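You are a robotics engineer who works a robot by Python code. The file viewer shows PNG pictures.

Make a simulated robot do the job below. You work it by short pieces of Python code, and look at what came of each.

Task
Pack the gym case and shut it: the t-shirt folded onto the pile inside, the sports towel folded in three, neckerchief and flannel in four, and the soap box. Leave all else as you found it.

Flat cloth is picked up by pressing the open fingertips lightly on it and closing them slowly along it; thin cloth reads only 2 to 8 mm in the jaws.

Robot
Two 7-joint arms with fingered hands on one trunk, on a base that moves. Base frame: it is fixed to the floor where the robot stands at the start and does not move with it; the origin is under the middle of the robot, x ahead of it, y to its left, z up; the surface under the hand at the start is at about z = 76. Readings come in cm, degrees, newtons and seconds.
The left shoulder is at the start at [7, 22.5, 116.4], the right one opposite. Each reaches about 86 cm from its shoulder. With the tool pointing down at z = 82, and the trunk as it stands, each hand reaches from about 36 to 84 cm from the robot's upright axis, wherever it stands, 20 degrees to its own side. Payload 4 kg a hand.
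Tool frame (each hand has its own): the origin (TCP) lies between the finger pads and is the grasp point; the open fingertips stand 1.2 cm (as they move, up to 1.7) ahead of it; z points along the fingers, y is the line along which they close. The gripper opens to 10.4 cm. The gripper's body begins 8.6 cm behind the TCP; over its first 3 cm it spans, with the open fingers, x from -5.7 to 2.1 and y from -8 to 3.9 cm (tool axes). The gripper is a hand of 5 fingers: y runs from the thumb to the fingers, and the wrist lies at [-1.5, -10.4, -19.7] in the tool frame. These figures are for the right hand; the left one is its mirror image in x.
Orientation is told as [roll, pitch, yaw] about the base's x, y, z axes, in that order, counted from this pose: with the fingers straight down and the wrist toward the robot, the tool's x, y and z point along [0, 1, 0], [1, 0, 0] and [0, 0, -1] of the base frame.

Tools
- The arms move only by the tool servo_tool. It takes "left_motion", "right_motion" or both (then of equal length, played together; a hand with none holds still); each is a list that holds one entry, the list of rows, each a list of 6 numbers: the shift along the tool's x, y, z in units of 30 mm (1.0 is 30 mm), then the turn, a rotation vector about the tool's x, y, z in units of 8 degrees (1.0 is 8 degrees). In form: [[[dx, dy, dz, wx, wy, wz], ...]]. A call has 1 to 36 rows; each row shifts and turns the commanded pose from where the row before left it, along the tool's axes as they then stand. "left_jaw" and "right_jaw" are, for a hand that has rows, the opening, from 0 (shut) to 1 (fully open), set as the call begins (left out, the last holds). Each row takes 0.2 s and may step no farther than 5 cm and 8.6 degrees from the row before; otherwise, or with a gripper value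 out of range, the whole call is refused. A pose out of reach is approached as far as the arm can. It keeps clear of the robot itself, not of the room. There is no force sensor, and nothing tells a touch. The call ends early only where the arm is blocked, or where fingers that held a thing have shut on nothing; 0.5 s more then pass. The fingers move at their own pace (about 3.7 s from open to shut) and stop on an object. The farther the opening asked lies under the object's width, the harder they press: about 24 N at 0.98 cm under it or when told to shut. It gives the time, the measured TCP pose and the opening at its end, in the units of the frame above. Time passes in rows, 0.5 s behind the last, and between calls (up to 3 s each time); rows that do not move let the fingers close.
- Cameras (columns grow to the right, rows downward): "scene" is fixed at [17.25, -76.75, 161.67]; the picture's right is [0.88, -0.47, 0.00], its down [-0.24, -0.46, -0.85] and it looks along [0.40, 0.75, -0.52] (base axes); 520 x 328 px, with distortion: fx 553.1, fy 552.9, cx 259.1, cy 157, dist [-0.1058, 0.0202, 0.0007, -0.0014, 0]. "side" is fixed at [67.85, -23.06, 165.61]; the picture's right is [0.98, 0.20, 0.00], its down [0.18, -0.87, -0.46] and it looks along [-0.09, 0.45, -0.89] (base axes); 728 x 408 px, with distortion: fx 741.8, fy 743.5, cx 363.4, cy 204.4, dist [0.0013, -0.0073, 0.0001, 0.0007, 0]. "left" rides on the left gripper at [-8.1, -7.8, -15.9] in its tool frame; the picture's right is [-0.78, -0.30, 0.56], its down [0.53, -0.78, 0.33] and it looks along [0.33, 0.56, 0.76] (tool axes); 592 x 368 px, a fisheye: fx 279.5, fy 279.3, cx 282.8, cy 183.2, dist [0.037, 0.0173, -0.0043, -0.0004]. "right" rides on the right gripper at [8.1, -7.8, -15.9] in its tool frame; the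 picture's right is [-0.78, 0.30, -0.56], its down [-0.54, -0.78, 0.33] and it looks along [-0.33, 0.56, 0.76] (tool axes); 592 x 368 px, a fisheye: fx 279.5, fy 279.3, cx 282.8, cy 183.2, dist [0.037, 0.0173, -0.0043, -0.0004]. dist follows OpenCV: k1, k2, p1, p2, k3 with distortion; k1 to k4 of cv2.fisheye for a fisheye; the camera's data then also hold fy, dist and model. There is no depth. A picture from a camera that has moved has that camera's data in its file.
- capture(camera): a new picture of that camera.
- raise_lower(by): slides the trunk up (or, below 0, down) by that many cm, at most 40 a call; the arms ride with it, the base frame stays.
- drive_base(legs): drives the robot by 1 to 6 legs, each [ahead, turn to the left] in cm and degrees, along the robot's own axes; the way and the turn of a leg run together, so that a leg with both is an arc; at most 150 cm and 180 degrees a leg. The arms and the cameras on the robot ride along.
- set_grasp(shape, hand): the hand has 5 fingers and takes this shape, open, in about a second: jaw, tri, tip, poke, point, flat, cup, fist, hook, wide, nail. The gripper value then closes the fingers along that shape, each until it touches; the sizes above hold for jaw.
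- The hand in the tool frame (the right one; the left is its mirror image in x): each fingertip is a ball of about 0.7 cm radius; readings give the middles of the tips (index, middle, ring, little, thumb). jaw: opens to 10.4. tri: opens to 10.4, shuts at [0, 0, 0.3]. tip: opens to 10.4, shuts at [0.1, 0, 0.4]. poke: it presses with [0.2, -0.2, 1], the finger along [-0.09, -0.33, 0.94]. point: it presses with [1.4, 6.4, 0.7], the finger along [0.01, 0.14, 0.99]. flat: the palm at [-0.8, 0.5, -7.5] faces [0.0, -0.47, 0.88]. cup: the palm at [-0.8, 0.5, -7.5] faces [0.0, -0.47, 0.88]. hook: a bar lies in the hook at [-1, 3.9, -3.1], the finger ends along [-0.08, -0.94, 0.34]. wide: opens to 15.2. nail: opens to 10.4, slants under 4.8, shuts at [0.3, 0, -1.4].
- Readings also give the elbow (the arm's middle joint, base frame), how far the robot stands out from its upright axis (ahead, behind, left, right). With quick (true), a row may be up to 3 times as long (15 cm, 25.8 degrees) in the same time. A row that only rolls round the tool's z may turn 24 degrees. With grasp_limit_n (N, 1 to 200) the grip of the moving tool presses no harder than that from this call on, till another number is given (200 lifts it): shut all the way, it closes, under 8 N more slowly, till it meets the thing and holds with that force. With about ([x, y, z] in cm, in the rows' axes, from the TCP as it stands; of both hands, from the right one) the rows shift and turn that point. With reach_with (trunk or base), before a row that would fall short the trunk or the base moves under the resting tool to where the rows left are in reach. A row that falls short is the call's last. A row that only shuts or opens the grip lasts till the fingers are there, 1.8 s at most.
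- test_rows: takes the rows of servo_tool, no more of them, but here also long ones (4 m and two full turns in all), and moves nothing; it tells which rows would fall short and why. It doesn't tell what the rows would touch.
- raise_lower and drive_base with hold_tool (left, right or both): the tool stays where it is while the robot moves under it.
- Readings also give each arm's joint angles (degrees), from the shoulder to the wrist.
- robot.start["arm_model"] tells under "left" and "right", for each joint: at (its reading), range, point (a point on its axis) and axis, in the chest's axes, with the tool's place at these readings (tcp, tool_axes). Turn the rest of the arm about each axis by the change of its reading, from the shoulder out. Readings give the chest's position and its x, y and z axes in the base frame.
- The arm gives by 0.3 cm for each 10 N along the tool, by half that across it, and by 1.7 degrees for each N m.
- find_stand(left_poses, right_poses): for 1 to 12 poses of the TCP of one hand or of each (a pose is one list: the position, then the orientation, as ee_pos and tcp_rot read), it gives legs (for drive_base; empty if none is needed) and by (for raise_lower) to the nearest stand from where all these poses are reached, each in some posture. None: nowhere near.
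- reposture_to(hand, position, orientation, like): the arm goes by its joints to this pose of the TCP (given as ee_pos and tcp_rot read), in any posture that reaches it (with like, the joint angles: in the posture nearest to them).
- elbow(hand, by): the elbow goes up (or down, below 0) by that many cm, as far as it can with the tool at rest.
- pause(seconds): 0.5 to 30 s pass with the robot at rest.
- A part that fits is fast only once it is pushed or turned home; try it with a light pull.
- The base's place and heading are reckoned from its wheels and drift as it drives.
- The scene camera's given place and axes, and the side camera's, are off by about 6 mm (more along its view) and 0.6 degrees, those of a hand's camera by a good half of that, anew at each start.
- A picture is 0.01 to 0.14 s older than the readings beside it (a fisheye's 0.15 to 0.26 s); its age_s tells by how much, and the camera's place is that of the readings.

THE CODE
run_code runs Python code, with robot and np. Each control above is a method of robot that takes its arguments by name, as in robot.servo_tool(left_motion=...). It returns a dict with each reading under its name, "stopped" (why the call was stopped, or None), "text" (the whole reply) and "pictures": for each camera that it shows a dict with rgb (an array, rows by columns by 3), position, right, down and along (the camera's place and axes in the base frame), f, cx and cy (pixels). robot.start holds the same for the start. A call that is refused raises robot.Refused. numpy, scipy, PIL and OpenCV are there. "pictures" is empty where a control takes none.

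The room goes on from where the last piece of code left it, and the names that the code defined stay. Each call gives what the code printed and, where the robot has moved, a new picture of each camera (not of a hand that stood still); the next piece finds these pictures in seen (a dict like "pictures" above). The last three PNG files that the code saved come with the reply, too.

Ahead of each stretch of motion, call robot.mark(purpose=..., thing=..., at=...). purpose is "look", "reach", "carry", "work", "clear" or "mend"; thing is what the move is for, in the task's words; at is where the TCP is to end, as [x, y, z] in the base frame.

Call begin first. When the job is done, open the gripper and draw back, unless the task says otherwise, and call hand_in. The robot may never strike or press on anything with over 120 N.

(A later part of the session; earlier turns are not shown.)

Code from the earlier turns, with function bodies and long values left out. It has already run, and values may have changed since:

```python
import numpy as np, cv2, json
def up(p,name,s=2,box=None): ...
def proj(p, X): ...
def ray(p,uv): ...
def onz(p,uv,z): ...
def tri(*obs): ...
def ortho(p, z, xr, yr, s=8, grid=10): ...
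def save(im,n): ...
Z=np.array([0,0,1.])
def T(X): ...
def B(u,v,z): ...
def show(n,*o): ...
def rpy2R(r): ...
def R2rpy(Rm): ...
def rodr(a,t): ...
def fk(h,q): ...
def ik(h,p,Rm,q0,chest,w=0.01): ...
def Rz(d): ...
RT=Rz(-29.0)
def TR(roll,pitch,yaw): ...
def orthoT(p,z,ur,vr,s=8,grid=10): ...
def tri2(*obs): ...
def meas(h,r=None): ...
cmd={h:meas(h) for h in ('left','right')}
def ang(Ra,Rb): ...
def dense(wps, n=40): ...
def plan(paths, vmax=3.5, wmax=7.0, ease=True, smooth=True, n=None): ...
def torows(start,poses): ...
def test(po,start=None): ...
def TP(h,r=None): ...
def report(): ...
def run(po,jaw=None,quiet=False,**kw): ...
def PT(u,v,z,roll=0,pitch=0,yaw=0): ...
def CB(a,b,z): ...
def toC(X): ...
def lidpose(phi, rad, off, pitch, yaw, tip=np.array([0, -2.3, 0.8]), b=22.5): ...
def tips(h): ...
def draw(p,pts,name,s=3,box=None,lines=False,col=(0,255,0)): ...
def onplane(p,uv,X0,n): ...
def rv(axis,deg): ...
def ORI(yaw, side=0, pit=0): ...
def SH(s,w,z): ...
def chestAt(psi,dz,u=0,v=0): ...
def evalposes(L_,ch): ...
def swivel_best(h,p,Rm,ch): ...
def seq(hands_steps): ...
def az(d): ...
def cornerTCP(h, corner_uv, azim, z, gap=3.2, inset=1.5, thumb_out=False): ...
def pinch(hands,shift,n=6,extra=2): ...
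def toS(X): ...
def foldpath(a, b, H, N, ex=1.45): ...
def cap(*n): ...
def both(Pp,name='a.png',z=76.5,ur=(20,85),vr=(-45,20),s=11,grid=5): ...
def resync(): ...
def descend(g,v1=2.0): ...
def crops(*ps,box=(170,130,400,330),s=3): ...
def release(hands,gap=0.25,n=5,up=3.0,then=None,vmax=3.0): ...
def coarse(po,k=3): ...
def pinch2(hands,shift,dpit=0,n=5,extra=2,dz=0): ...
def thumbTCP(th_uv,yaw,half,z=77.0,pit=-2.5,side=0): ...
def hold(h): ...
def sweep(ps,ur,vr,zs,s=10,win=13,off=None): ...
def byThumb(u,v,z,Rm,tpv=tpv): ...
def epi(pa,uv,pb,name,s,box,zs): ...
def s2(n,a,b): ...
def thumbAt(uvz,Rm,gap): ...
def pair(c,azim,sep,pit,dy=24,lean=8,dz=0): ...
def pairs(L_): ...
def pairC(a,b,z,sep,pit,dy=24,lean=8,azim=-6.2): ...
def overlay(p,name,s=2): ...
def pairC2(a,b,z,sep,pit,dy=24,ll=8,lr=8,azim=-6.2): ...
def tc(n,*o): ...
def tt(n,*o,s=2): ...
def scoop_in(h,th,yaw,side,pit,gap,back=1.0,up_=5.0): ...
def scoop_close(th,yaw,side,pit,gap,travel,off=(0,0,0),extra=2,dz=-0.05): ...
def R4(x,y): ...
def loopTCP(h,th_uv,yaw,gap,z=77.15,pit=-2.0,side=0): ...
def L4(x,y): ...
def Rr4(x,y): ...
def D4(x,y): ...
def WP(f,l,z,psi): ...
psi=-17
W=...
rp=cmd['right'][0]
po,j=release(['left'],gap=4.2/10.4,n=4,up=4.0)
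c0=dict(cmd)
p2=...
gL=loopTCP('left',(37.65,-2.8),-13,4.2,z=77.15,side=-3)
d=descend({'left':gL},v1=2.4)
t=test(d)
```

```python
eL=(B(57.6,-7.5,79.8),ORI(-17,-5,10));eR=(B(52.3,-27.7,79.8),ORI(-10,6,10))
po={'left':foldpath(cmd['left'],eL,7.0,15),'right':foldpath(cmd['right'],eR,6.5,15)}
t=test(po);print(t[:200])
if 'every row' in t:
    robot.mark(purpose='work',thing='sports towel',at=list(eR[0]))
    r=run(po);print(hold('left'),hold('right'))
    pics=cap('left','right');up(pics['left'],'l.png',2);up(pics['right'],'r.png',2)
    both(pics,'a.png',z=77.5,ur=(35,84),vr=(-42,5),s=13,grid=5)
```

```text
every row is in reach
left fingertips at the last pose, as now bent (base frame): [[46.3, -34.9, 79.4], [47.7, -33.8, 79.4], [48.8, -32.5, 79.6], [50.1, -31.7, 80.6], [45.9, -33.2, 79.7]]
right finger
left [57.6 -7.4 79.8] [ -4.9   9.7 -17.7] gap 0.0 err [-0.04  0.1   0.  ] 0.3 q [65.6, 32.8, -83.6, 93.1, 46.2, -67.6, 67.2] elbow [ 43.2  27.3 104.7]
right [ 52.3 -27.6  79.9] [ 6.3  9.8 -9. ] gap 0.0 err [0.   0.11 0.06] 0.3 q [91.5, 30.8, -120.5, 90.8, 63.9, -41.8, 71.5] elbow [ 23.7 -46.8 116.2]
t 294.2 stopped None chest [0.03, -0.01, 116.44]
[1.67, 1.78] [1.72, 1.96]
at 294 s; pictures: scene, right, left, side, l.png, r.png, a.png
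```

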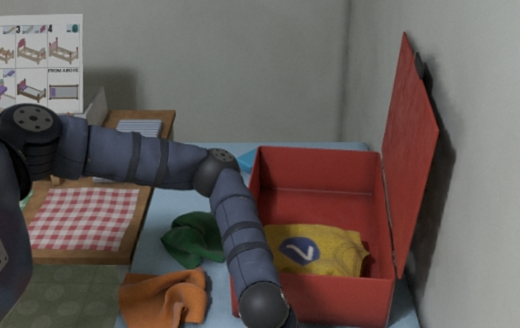

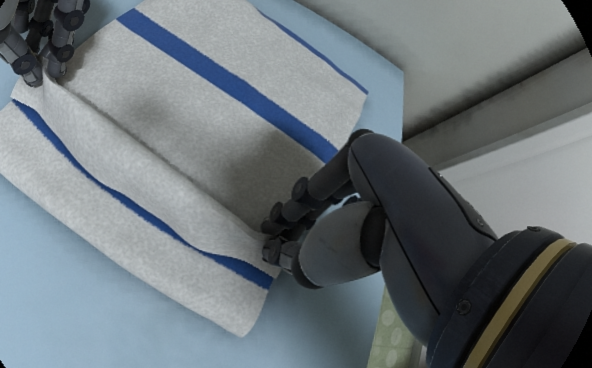

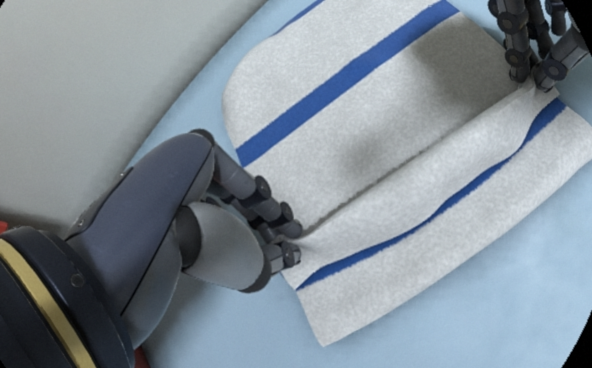

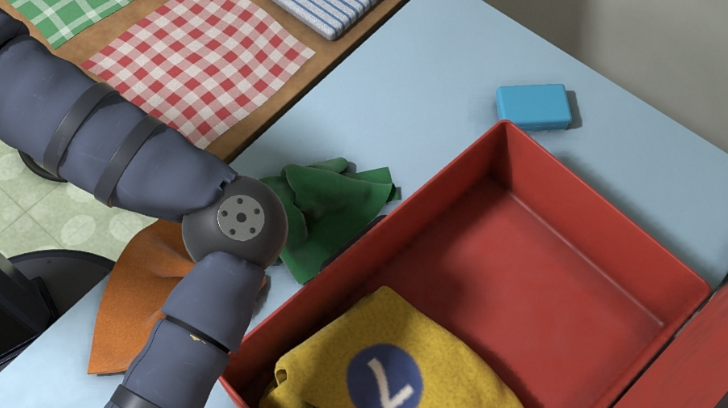

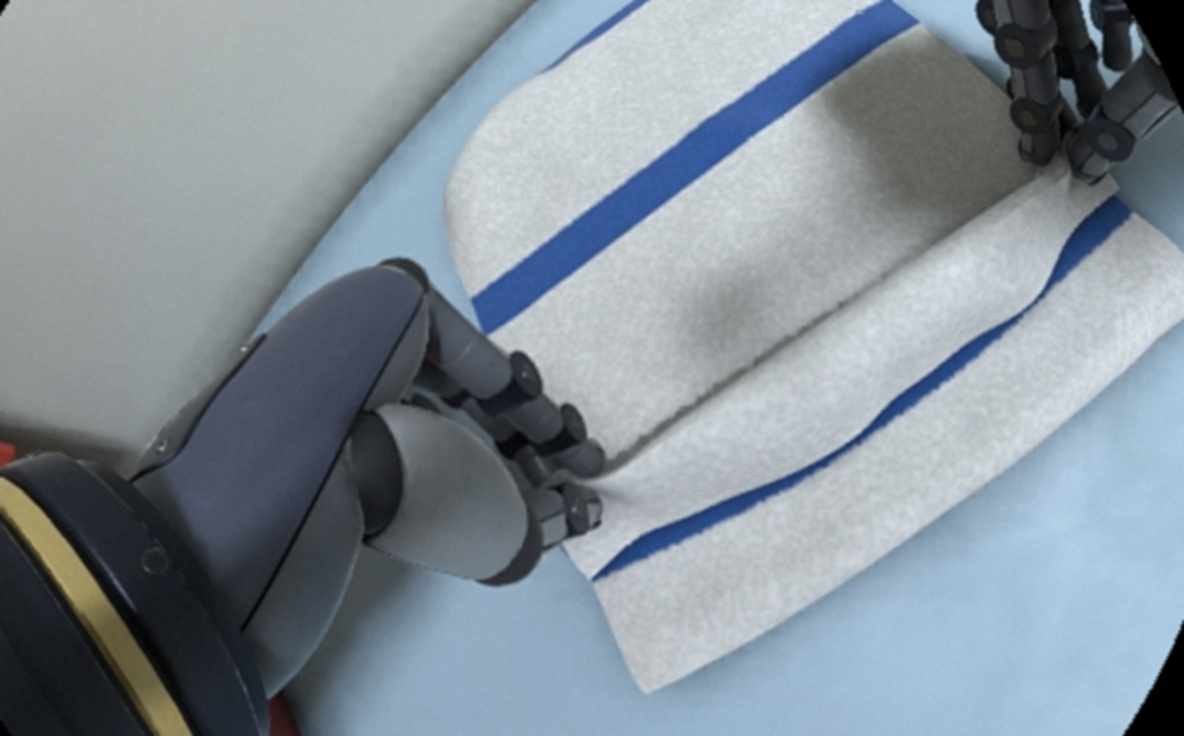

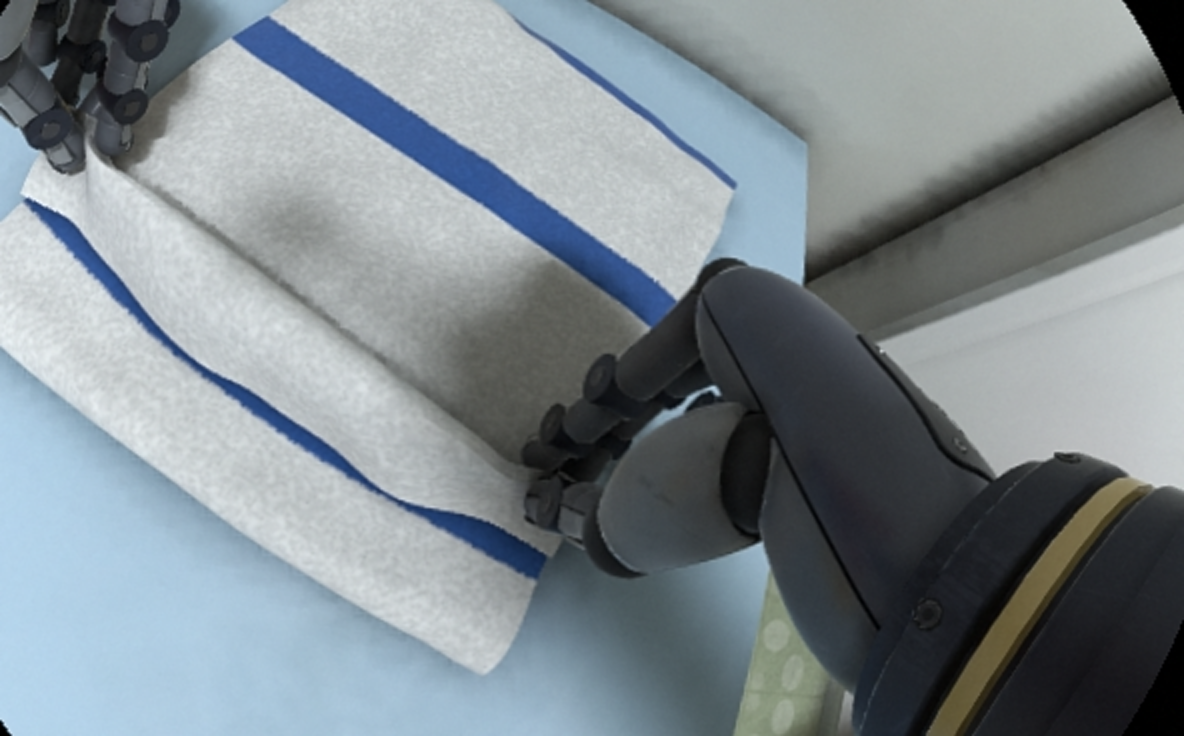

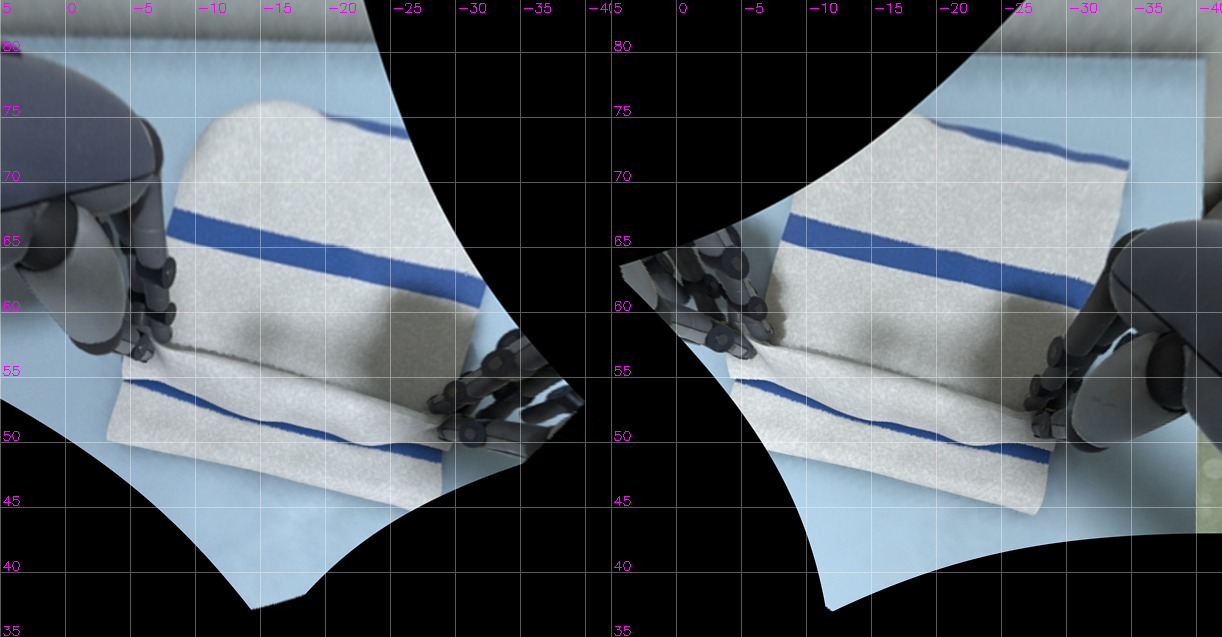

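```python
hs=['left','right']
po={h:[cmd[h]]*3 for h in hs}
f=RT@az(-15)
p2=plan({'left':[(eL[0]+Z*2+f*0.3,eL[1]),(eL[0]+Z*6+f*3,ORI(-17,-4,2)),(eL[0]+Z*10+f*7,ORI(-17,-3,-6))],'right':[(eR[0]+Z*2+f*0.3,eR[1]),(eR[0]+Z*6+f*3,ORI(-12,5,2)),(eR[0]+Z*10+f*7-RT@az(75)*0.5,ORI(-13,4,-6))]},vmax=2.0)
for h in hs: po[h]+=p2[h]
t=test(po);print(t[:100])
if 'every row' in t:
    robot.mark(purpose='clear',thing='sports towel',at=list(po['right'][-1][0]))
    r=run(po,{h:4.2/10.4 for h in hs})
    pics=cap('left','right');up(pics['left'],'l.png',2);up(pics['right'],'r.png',2)
    both(pics,'a.png',z=77,ur=(35,84),vr=(-42,5),s=13,grid=5)
```

```text
every row is in reach
left fingertips at the last pose, as now bent (base frame): [[51.4, -39.8, 89.
left [64.4 -9.2 89.9] [ -3.   -6.1 -16.8] gap 4.16 err [-0.01  0.08  0.08] 0.2 q [73.6, 32.3, -81.2, 94.1, 38.1, -69.0, 68.7] elbow [ 44.6  26.6 108.3]
right [ 59.  -29.9  89.9] [  3.8  -6.1 -13.4] gap 4.18 err [0.07 0.06 0.09] 0.2 q [99.1, 31.5, -117.2, 92.6, 51.1, -46.5, 81.9] elbow [ 23.1 -47.1 119.9]
t 297.7 stopped None chest [0.03, -0.02, 116.23]
at 298 s; pictures: scene, right, left, side, l.png, r.png, a.png
```

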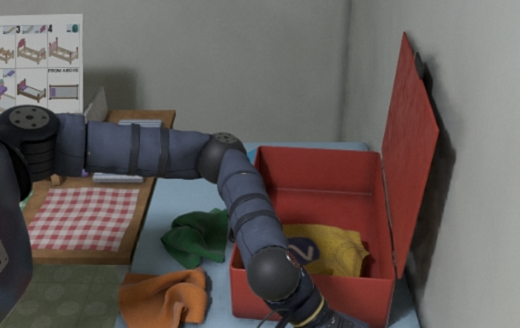

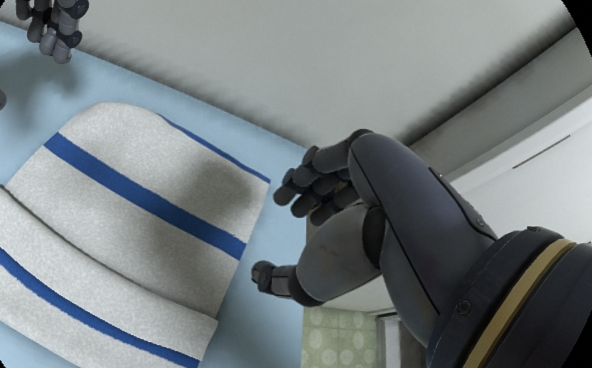

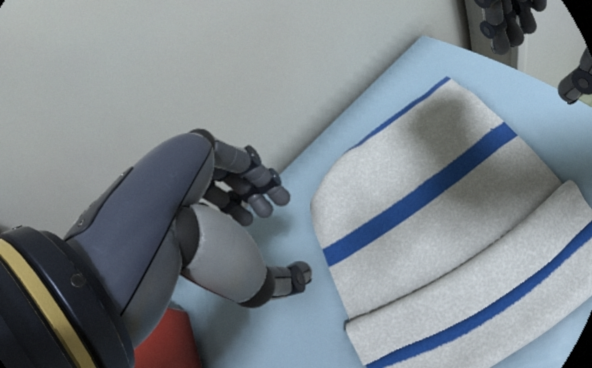

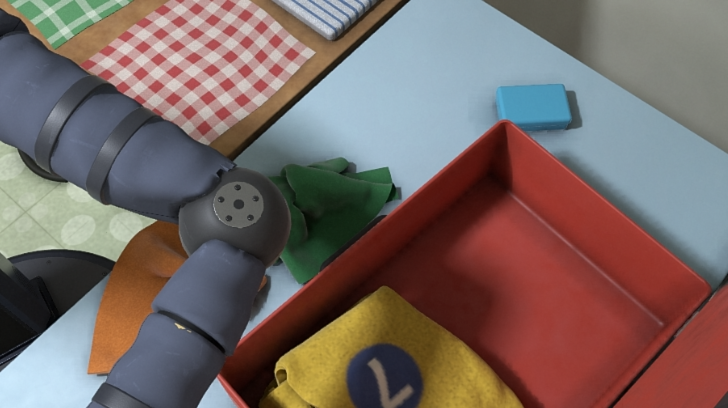

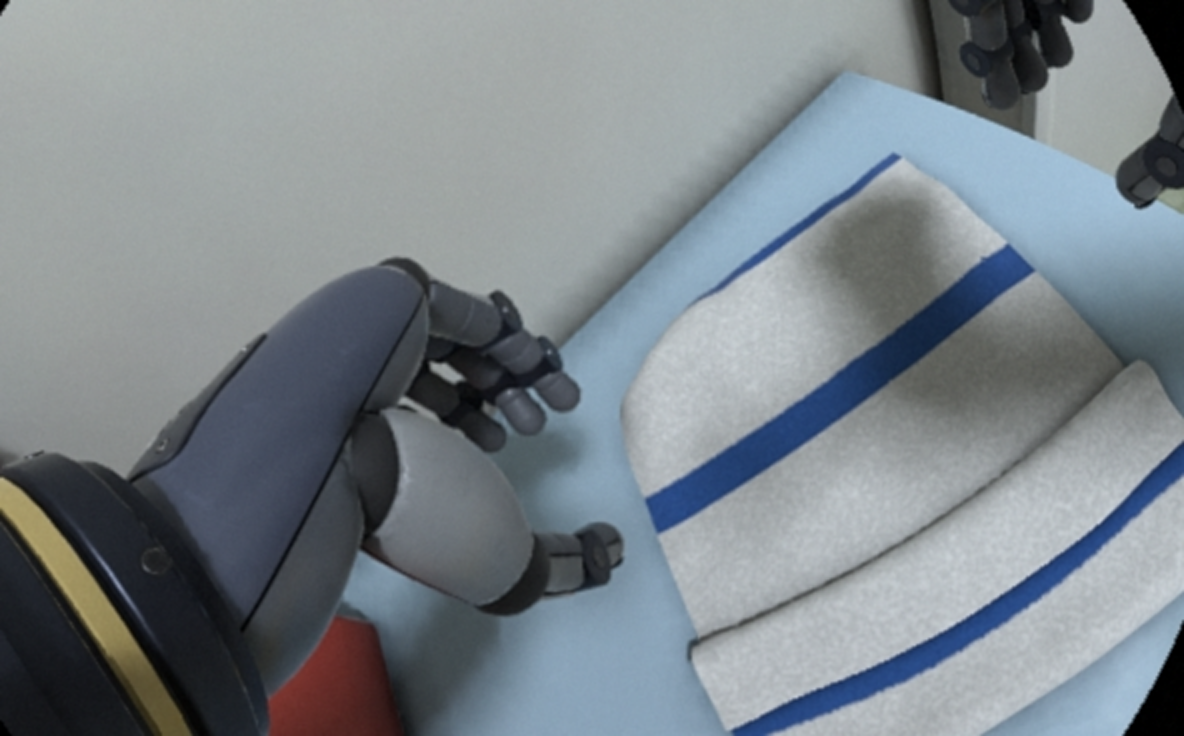

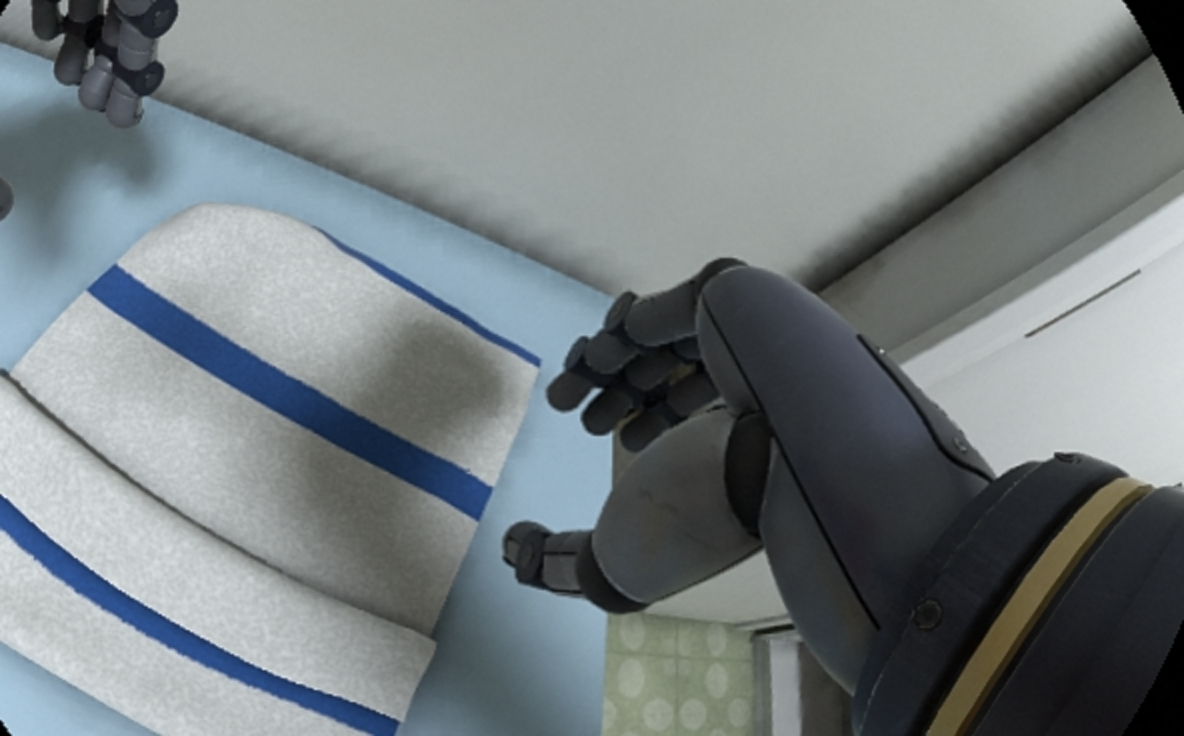

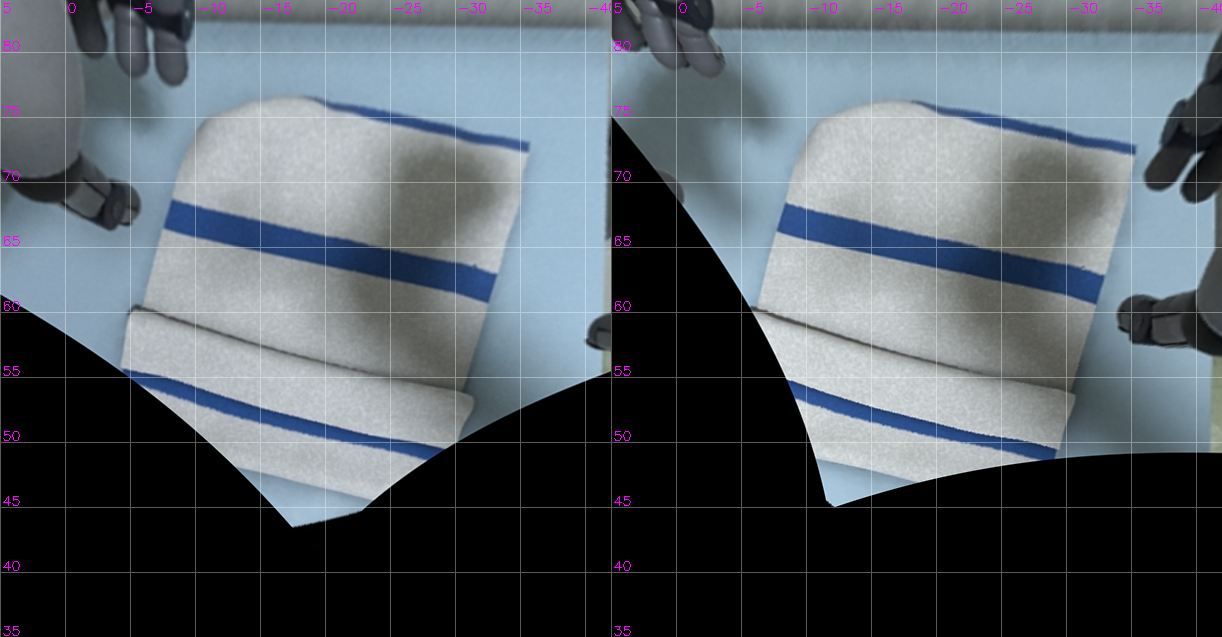

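```python
FE=np.array([47.35,-15.4,0]);TH=-13.2
def fe(s,w,z): return FE+az(TH)*s+az(TH+90)*w+Z*z
GS={'left':dict(th=fe(-1.2,10.3,76.75),yaw=TH-5,side=-5),'right':dict(th=fe(-1.2,-10.3,76.75),yaw=TH+5,side=5)}
g={h:thumbAt(GS[h]['th'],ORI(GS[h]['yaw'],GS[h]['side'],-12),4.2) for h in GS}
po=plan({h:[(g[h][0]+Z*9+RT@az(TH)*3,g[h][1]),(g[h][0]+Z*4,g[h][1])] for h in g},vmax=3)
t=test({h:po[h]+[g[h]] for h in g});print(t[:200])
if 'every row' in t:
    robot.mark(purpose='mend',thing='sports towel',at=list(g['right'][0]))
    r=run(po)
    pics=cap('left','right');up(pics['left'],'l.png',2);up(pics['right'],'r.png',2)
    both(pics,'a.png',z=77,ur=(38,64),vr=(-34,3),s=17,grid=2)
```

```text
every row is in reach
left fingertips at the last pose, as now bent (base frame): [[43.4, -32.4, 77.8], [44.7, -31.2, 77.7], [46.0, -30.1, 78.0], [47.1, -28.9, 79.0], [40.0, -27.9, 76.7]]
right finger
left [51.1 -5.8 81.6] [ -5.2 -12.  -17. ] gap 4.16 err [-0.07  0.07 -0.03] 0.2 q [57.8, 41.0, -89.0, 119.6, 9.8, -74.7, 90.3] elbow [ 40.4  32.2 102.4]
right [ 46.5 -25.6  81.6] [  4.9 -11.8  -9.2] gap 4.18 err [-0.05  0.01  0.04] 0.3 q [84.5, 41.5, -118.8, 117.8, 13.3, -58.1, 104.7] elbow [ 18.7 -50.7 112.9]
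t 299.5 stopped None chest [0.02, -0.04, 116.32]
at 300 s; pictures: scene, right, left, side, l.png, r.png, a.png
```

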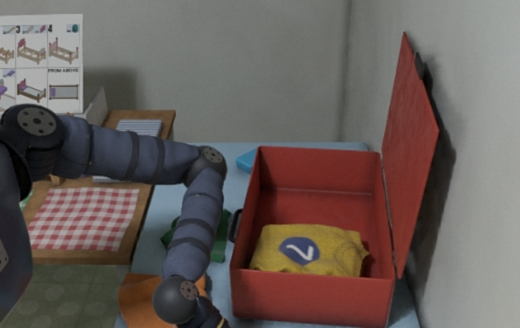

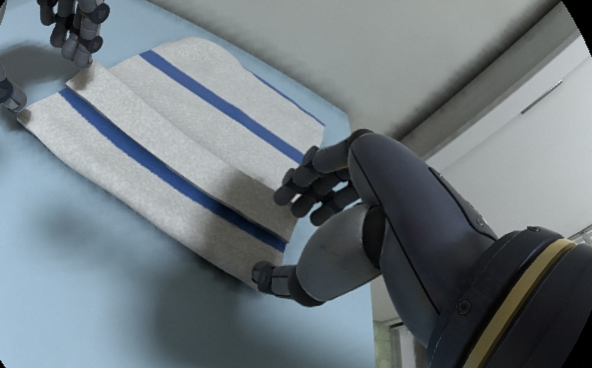

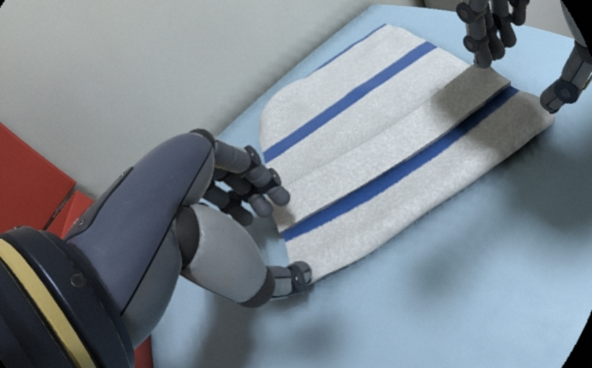

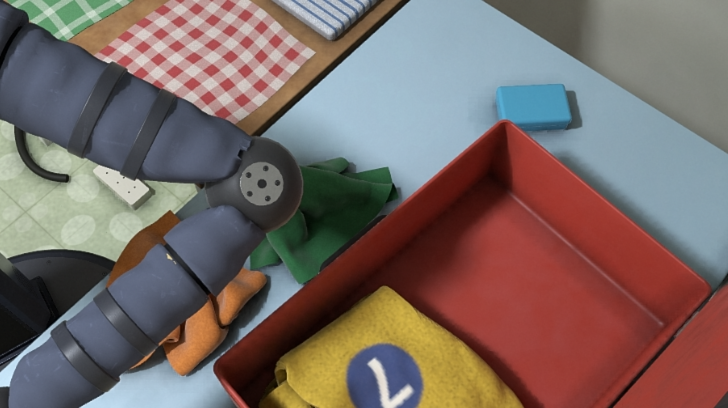

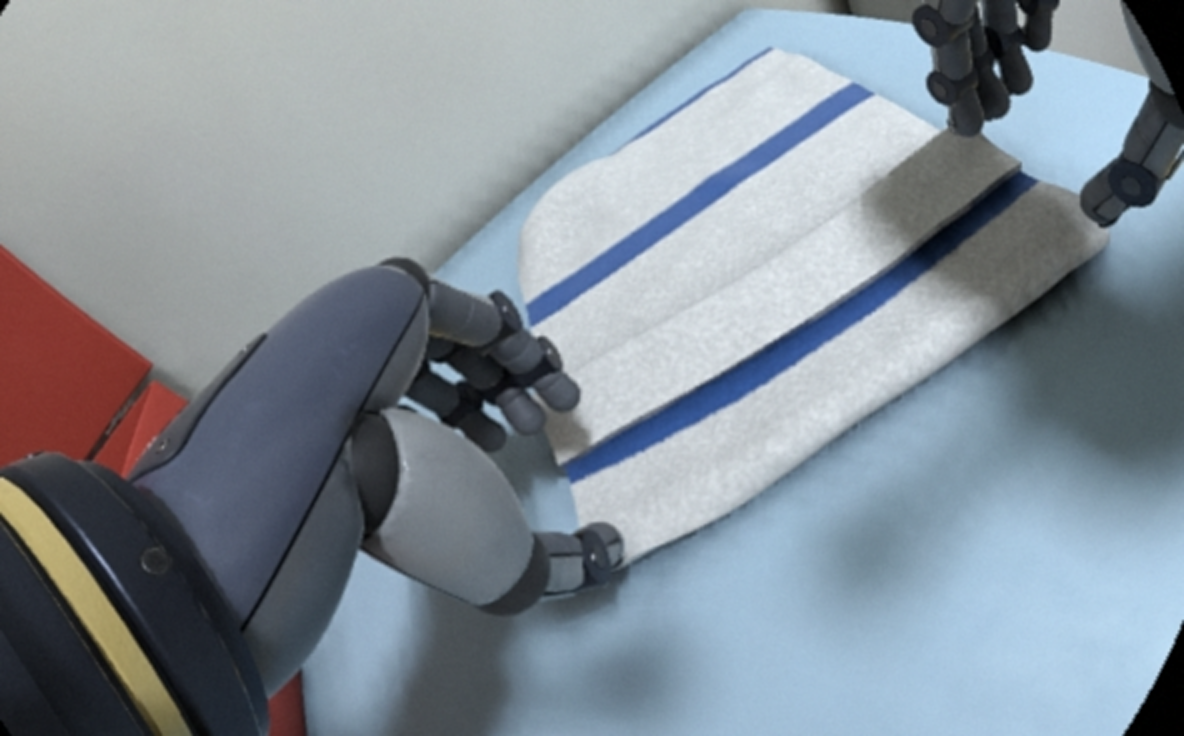

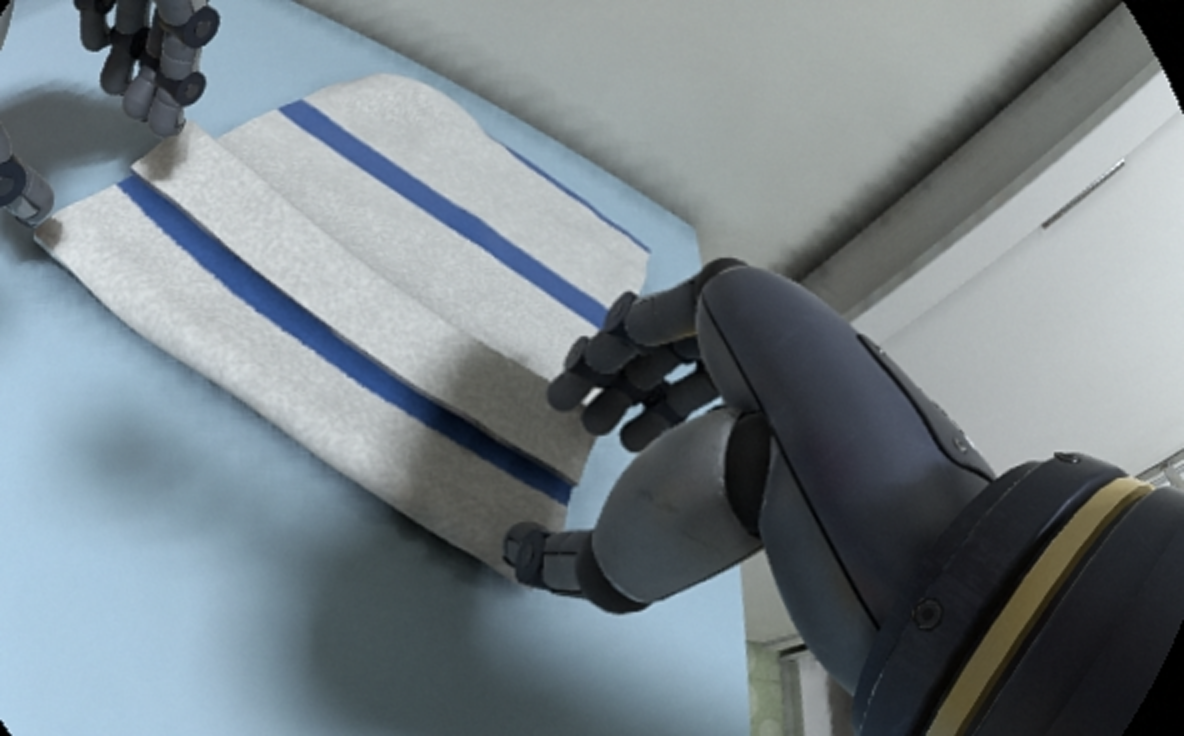

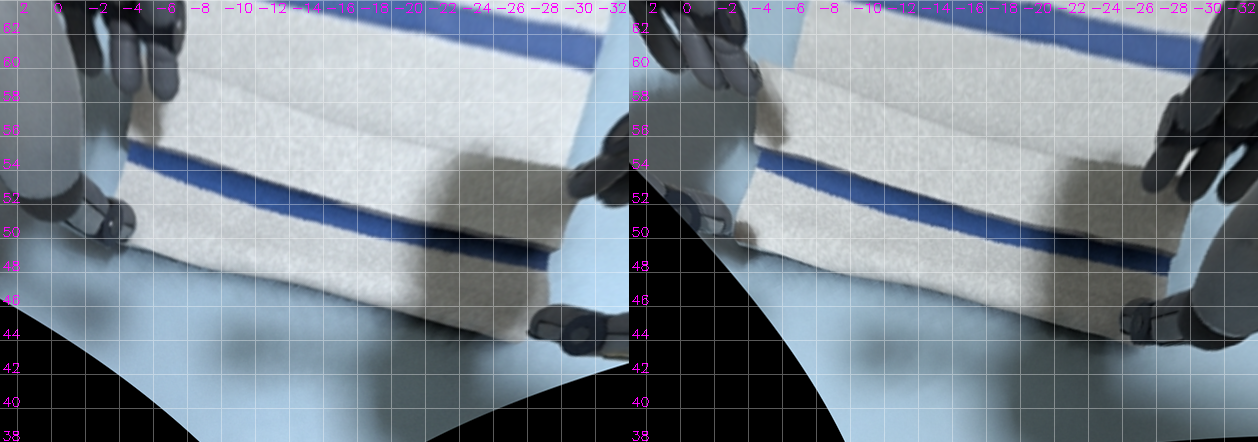

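```python
GS['left']['th']=fe(-1.75,10.2,76.62);GS['right']['th']=fe(-2.25,-10.2,76.62)
g={h:thumbAt(GS[h]['th'],ORI(GS[h]['yaw'],GS[h]['side'],-9),4.2) for h in GS}
po=seq([({h:[(g[h][0]+Z*2.0,g[h][1]),(g[h][0]+Z*0.8,g[h][1])] for h in g},dict(vmax=1.2,ease=False)),({h:[g[h]] for h in g},dict(vmax=0.35,ease=False))])
r=run(po)
for h in g: print(h,[T(t).tolist() for t in tips(h)])
n=7
cl={h:[thumbAt(GS[h]['th']+az(GS[h]['yaw'])*3.5*k/n,ORI(GS[h]['yaw'],GS[h]['side'],-9-11*(k/n)**1.5),4.2-3.7*k/n) for k in range(1,n+1)] for h in g}
for h in cl: cl[h]+=[cl[h][-1]]*2
r=run(cl,{h:0 for h in g});print(hold('left'),hold('right'))
for h in g: print(h,[T(t).tolist() for t in tips(h)])
pics=cap('left','right');up(pics['left'],'l.png',2);up(pics['right'],'r.png',2)
```

```text
left [50.6 -5.9 77.7] [ -5.3  -9.2 -17.5] gap 4.21 err [-0.1   0.04  0.33] 0.4 q [55.3, 39.7, -91.0, 114.7, 8.8, -70.5, 91.2] elbow [ 39.9  31.7 101.3]
right [ 45.6 -25.2  77.7] [ 4.9 -9.2 -9.1] gap 4.19 err [-0.03  0.05  0.33] 0.3 q [80.3, 39.3, -120.3, 113.9, 11.2, -56.4, 106.5] elbow [ 19.4 -49.8 111. ]
t 301.3 stopped None chest [-0.07, 0.08, 116.47]
left [[53.0, -7.3, 77.8], [53.6, -5.7, 77.6], [54.2, -4.1, 77.9], [54.8, -2.5, 78.9], [48.0, -5.1, 77.0]]
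right [[48.5, -25.1, 77.7], [48.3, -26.7, 77.5], [48.0, -28.3, 77.8], [47.8, -29.9, 79.0], [42.8, -24.8, 76.9]]
left [52.1 -6.5 77.8] [ -5.7 -20.4 -16.5] gap 0.0 err [-0.07 -0.08  0.56] 0.6 q [51.0, 38.9, -91.7, 113.5, -8.1, -70.7, 97.1] elbow [38.9 31.7 99.4]
right [ 47.1 -25.4  77.7] [  5.  -20.3  -9.8] gap 0.0 err [-0.03  0.08  0.46] 0.5 q [74.5, 39.4, -119.2, 113.0, -6.2, -61.1, 113.7] elbow [ 18.7 -49.8 108.4]
t 303.6 stopped None chest [-0.11, 0.1, 116.4]
[1.91, 2.08] [1.51, 1.91]
left [[52.7, -7.2, 77.5], [53.1, -5.6, 77.4], [53.0, -3.8, 77.4], [53.3, -2.3, 78.5], [51.1, -6.2, 77.0]]
right [[47.9, -24.9, 77.3], [47.8, -26.4, 77.2], [46.7, -28.2, 77.3], [46.2, -29.7, 78.5], [46.4, -25.1, 76.9]]
at 304 s; pictures: scene, right, left, side, l.png, r.png
```

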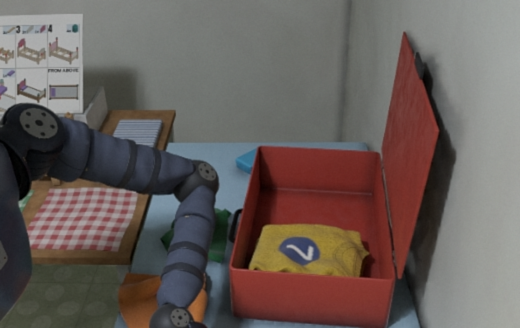

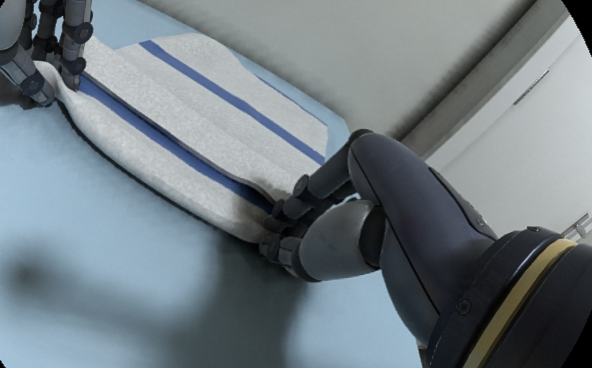

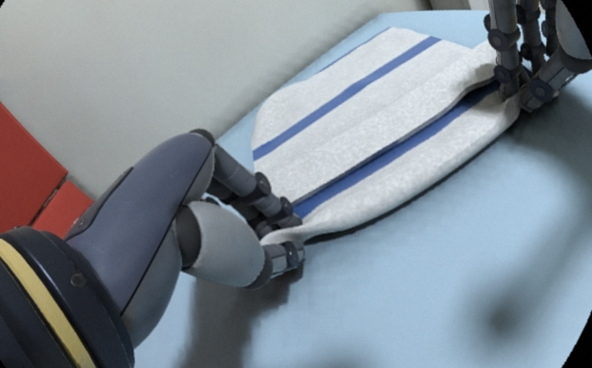

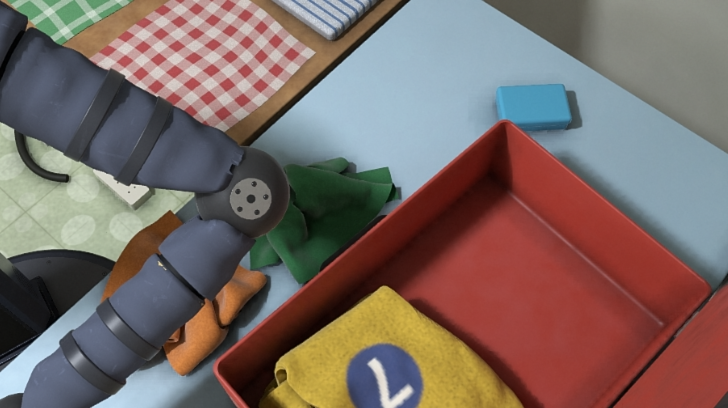

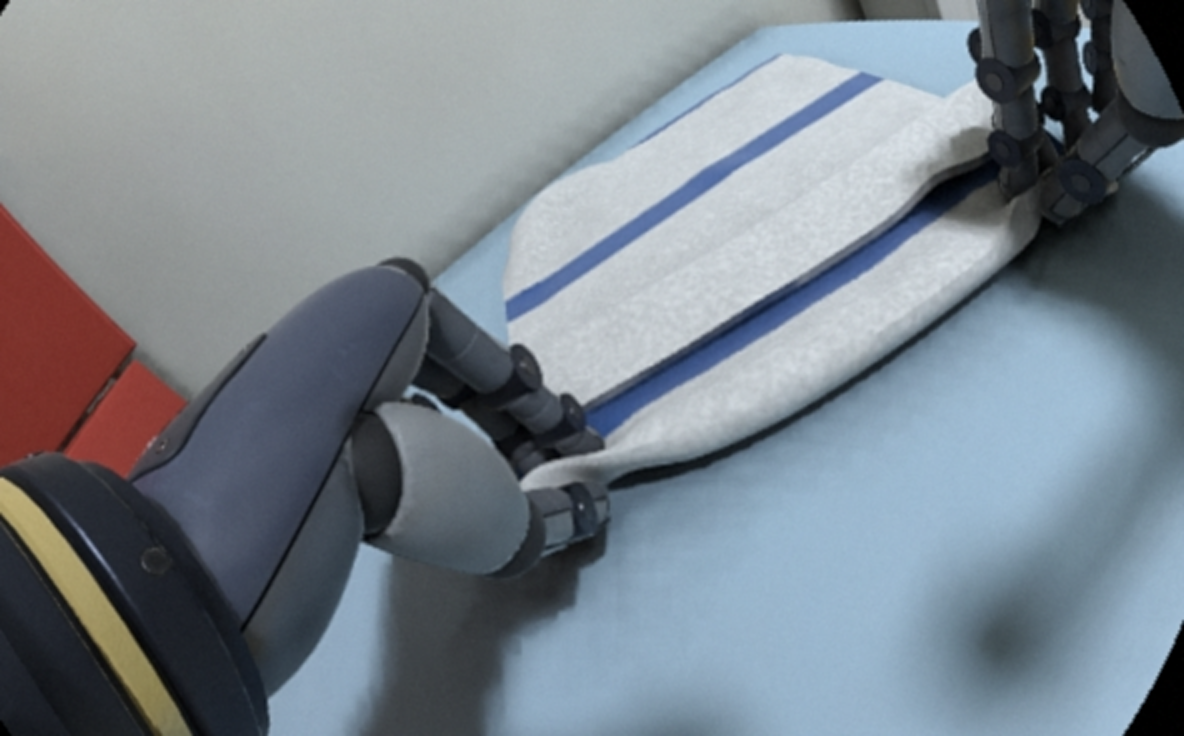

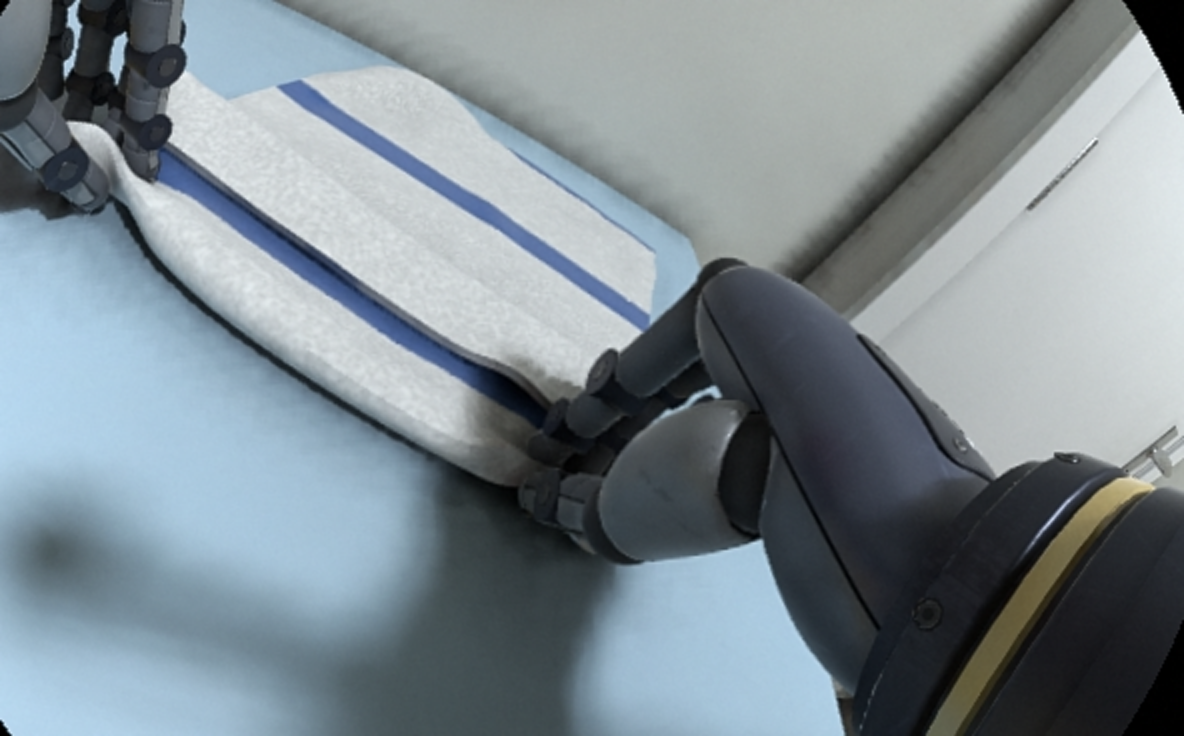

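```python
def pr(c,th,sep,pit,dy=5,lean=5): return pair(c,th,sep,pit,dy,lean)
W=pairs([pr((49.9,-16,80),-13.2,19.7,-20),pr((52.5,-16.3,87),-12,20,-20),pr((57,-16.5,96),-6,20,-20),pr((61.5,-16,108),3,20,-20)])
po=plan(W,vmax=2.5);t=test(po);print(t[:200])
if 'every row' in t:
    robot.mark(purpose='work',thing='sports towel',at=list(po['right'][-1][0]))
    r=run(po);print(hold('left'),hold('right'))
    pics=cap();up(pics['left'],'l.png',2);up(pics['right'],'r.png',2)
```

```text
every row is in reach
left fingertips at the last pose, as now bent (base frame): [[50.8, -35.6, 107.8], [51.5, -34.2, 107.6], [51.9, -32.4, 107.7], [52.4, -30.8, 108.8], [49.5, -34.3, 107.2]]
right f
left [ 60.9  -6.  108. ] [ -5.5 -19.8   0. ] gap 0.0 err [-0.12  0.    0.04] 0.2 q [83.7, 33.6, -70.6, 113.0, 33.1, -99.2, 82.3] elbow [ 45.3  27.2 113.9]
right [ 62.  -25.9 108.1] [  5.2 -19.8   6.3] gap 0.0 err [-0.02  0.06  0.1 ] 0.2 q [119.0, 32.4, -120.1, 93.1, 70.7, -28.6, 58.6] elbow [ 20.  -46.6 129.4]
t 307.4 stopped None chest [0.01, -0.03, 116.34]
[1.76, 1.9] [1.56, 1.56]
at 308 s; pictures: scene, right, left, side, l.png, r.png
```

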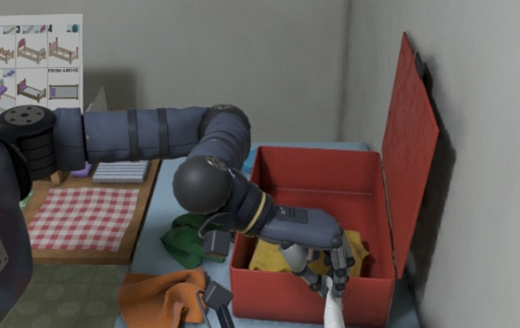

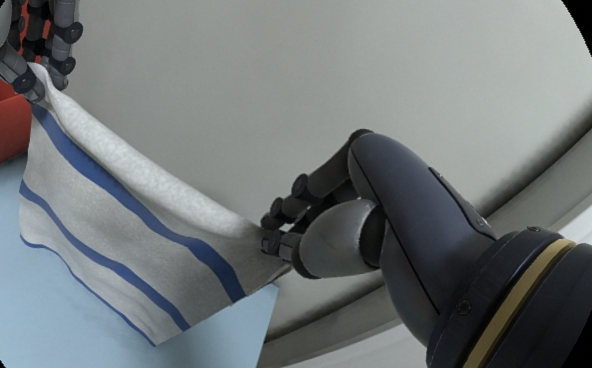

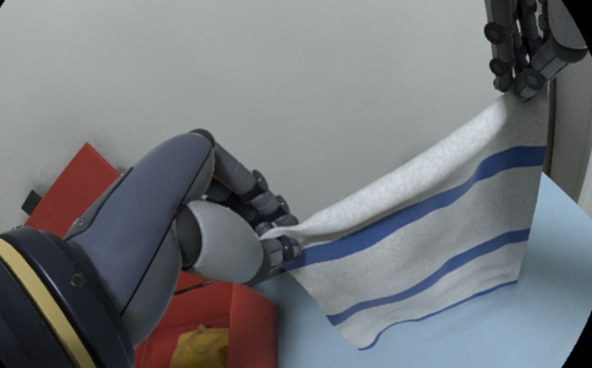

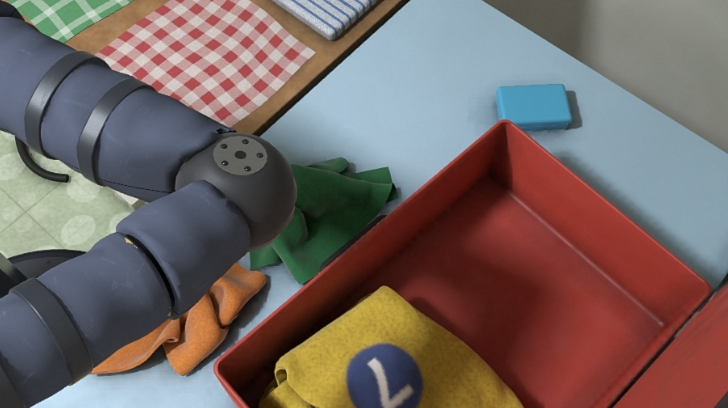

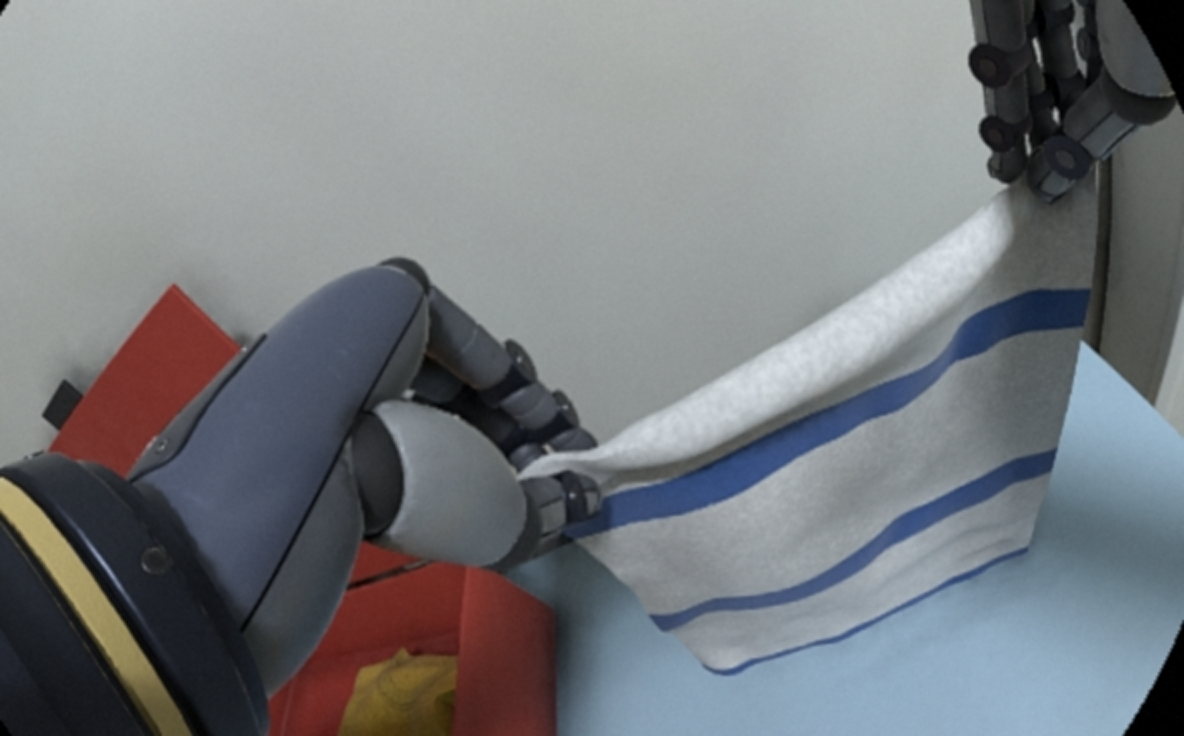

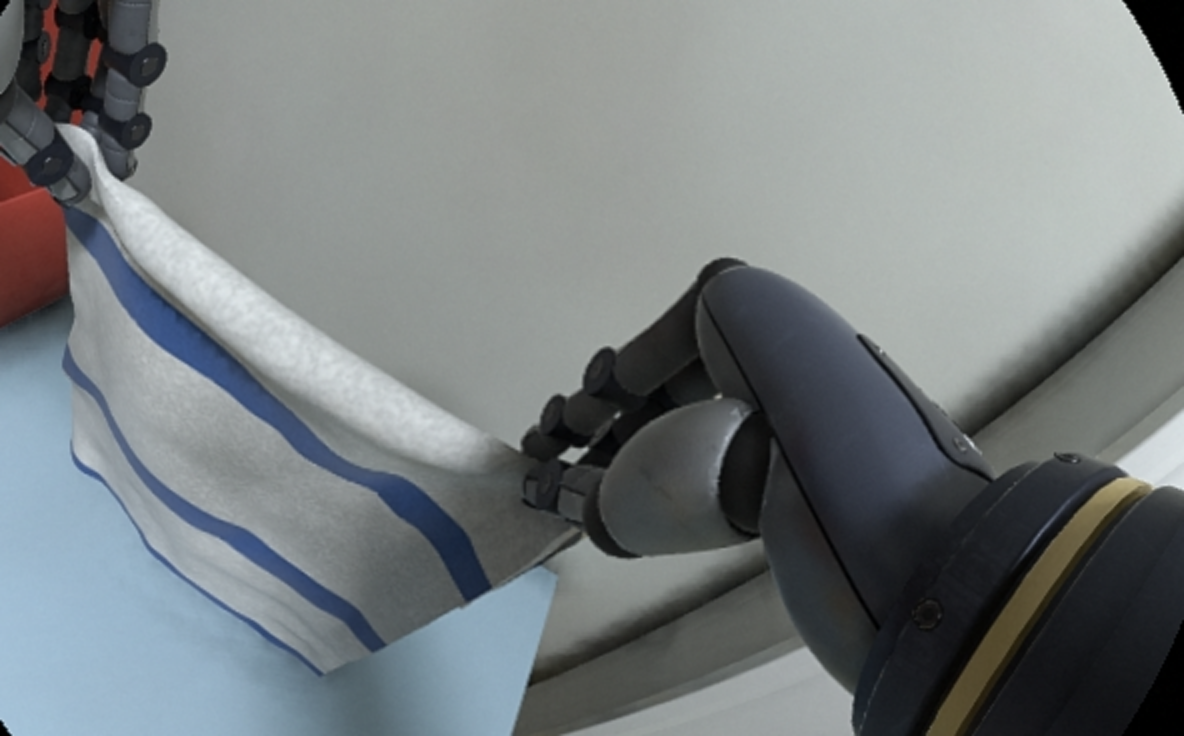

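```python
pics=cap();Lp,Rp,Dp,Sp=pics['left'],pics['right'],pics['side'],pics['scene']
up(Lp,'l.png',5,(270,230,420,368));up(Rp,'r.png',5,(140,220,320,360));up(Sp,'s.png',6,(280,230,400,328))
tt('A',(Lp,(1027,550)),(Rp,(324,675)))
tt('B',(Lp,(705,668)),(Rp,(72,452)))
tt('s3 L',(Lp,(660,623)),(Rp,(65,355)))
tt('s3 R',(Lp,(1053,462)),(Rp,(378,648)))
tt('s2 R',(Lp,(1087,308)),(Rp,(480,595)))
for w in (-27.5,-28.5,-29.5): print(T(onplane(Rp,np.array((465,607))/2,B(62,w,0),RT@az(93))))
```

```text
A [ 60.7 -25.3  77.7] [0.23, 0.23]
B [64.2  1.  76.3] [0.05, 0.05]
s3 L [62.2 -2.  92.5] [0.22, 0.22]
s3 R [ 60.3 -26.   89.8] [0.01, 0.01]
s2 R [ 60.  -26.8 101.6] [0.11, 0.11]
[ 61.2 -27.5  97.7]
[ 62.9 -28.5  94.7]
[ 64.6 -29.4  91.6]
at 312 s; pictures: l.png, r.png, s.png
```

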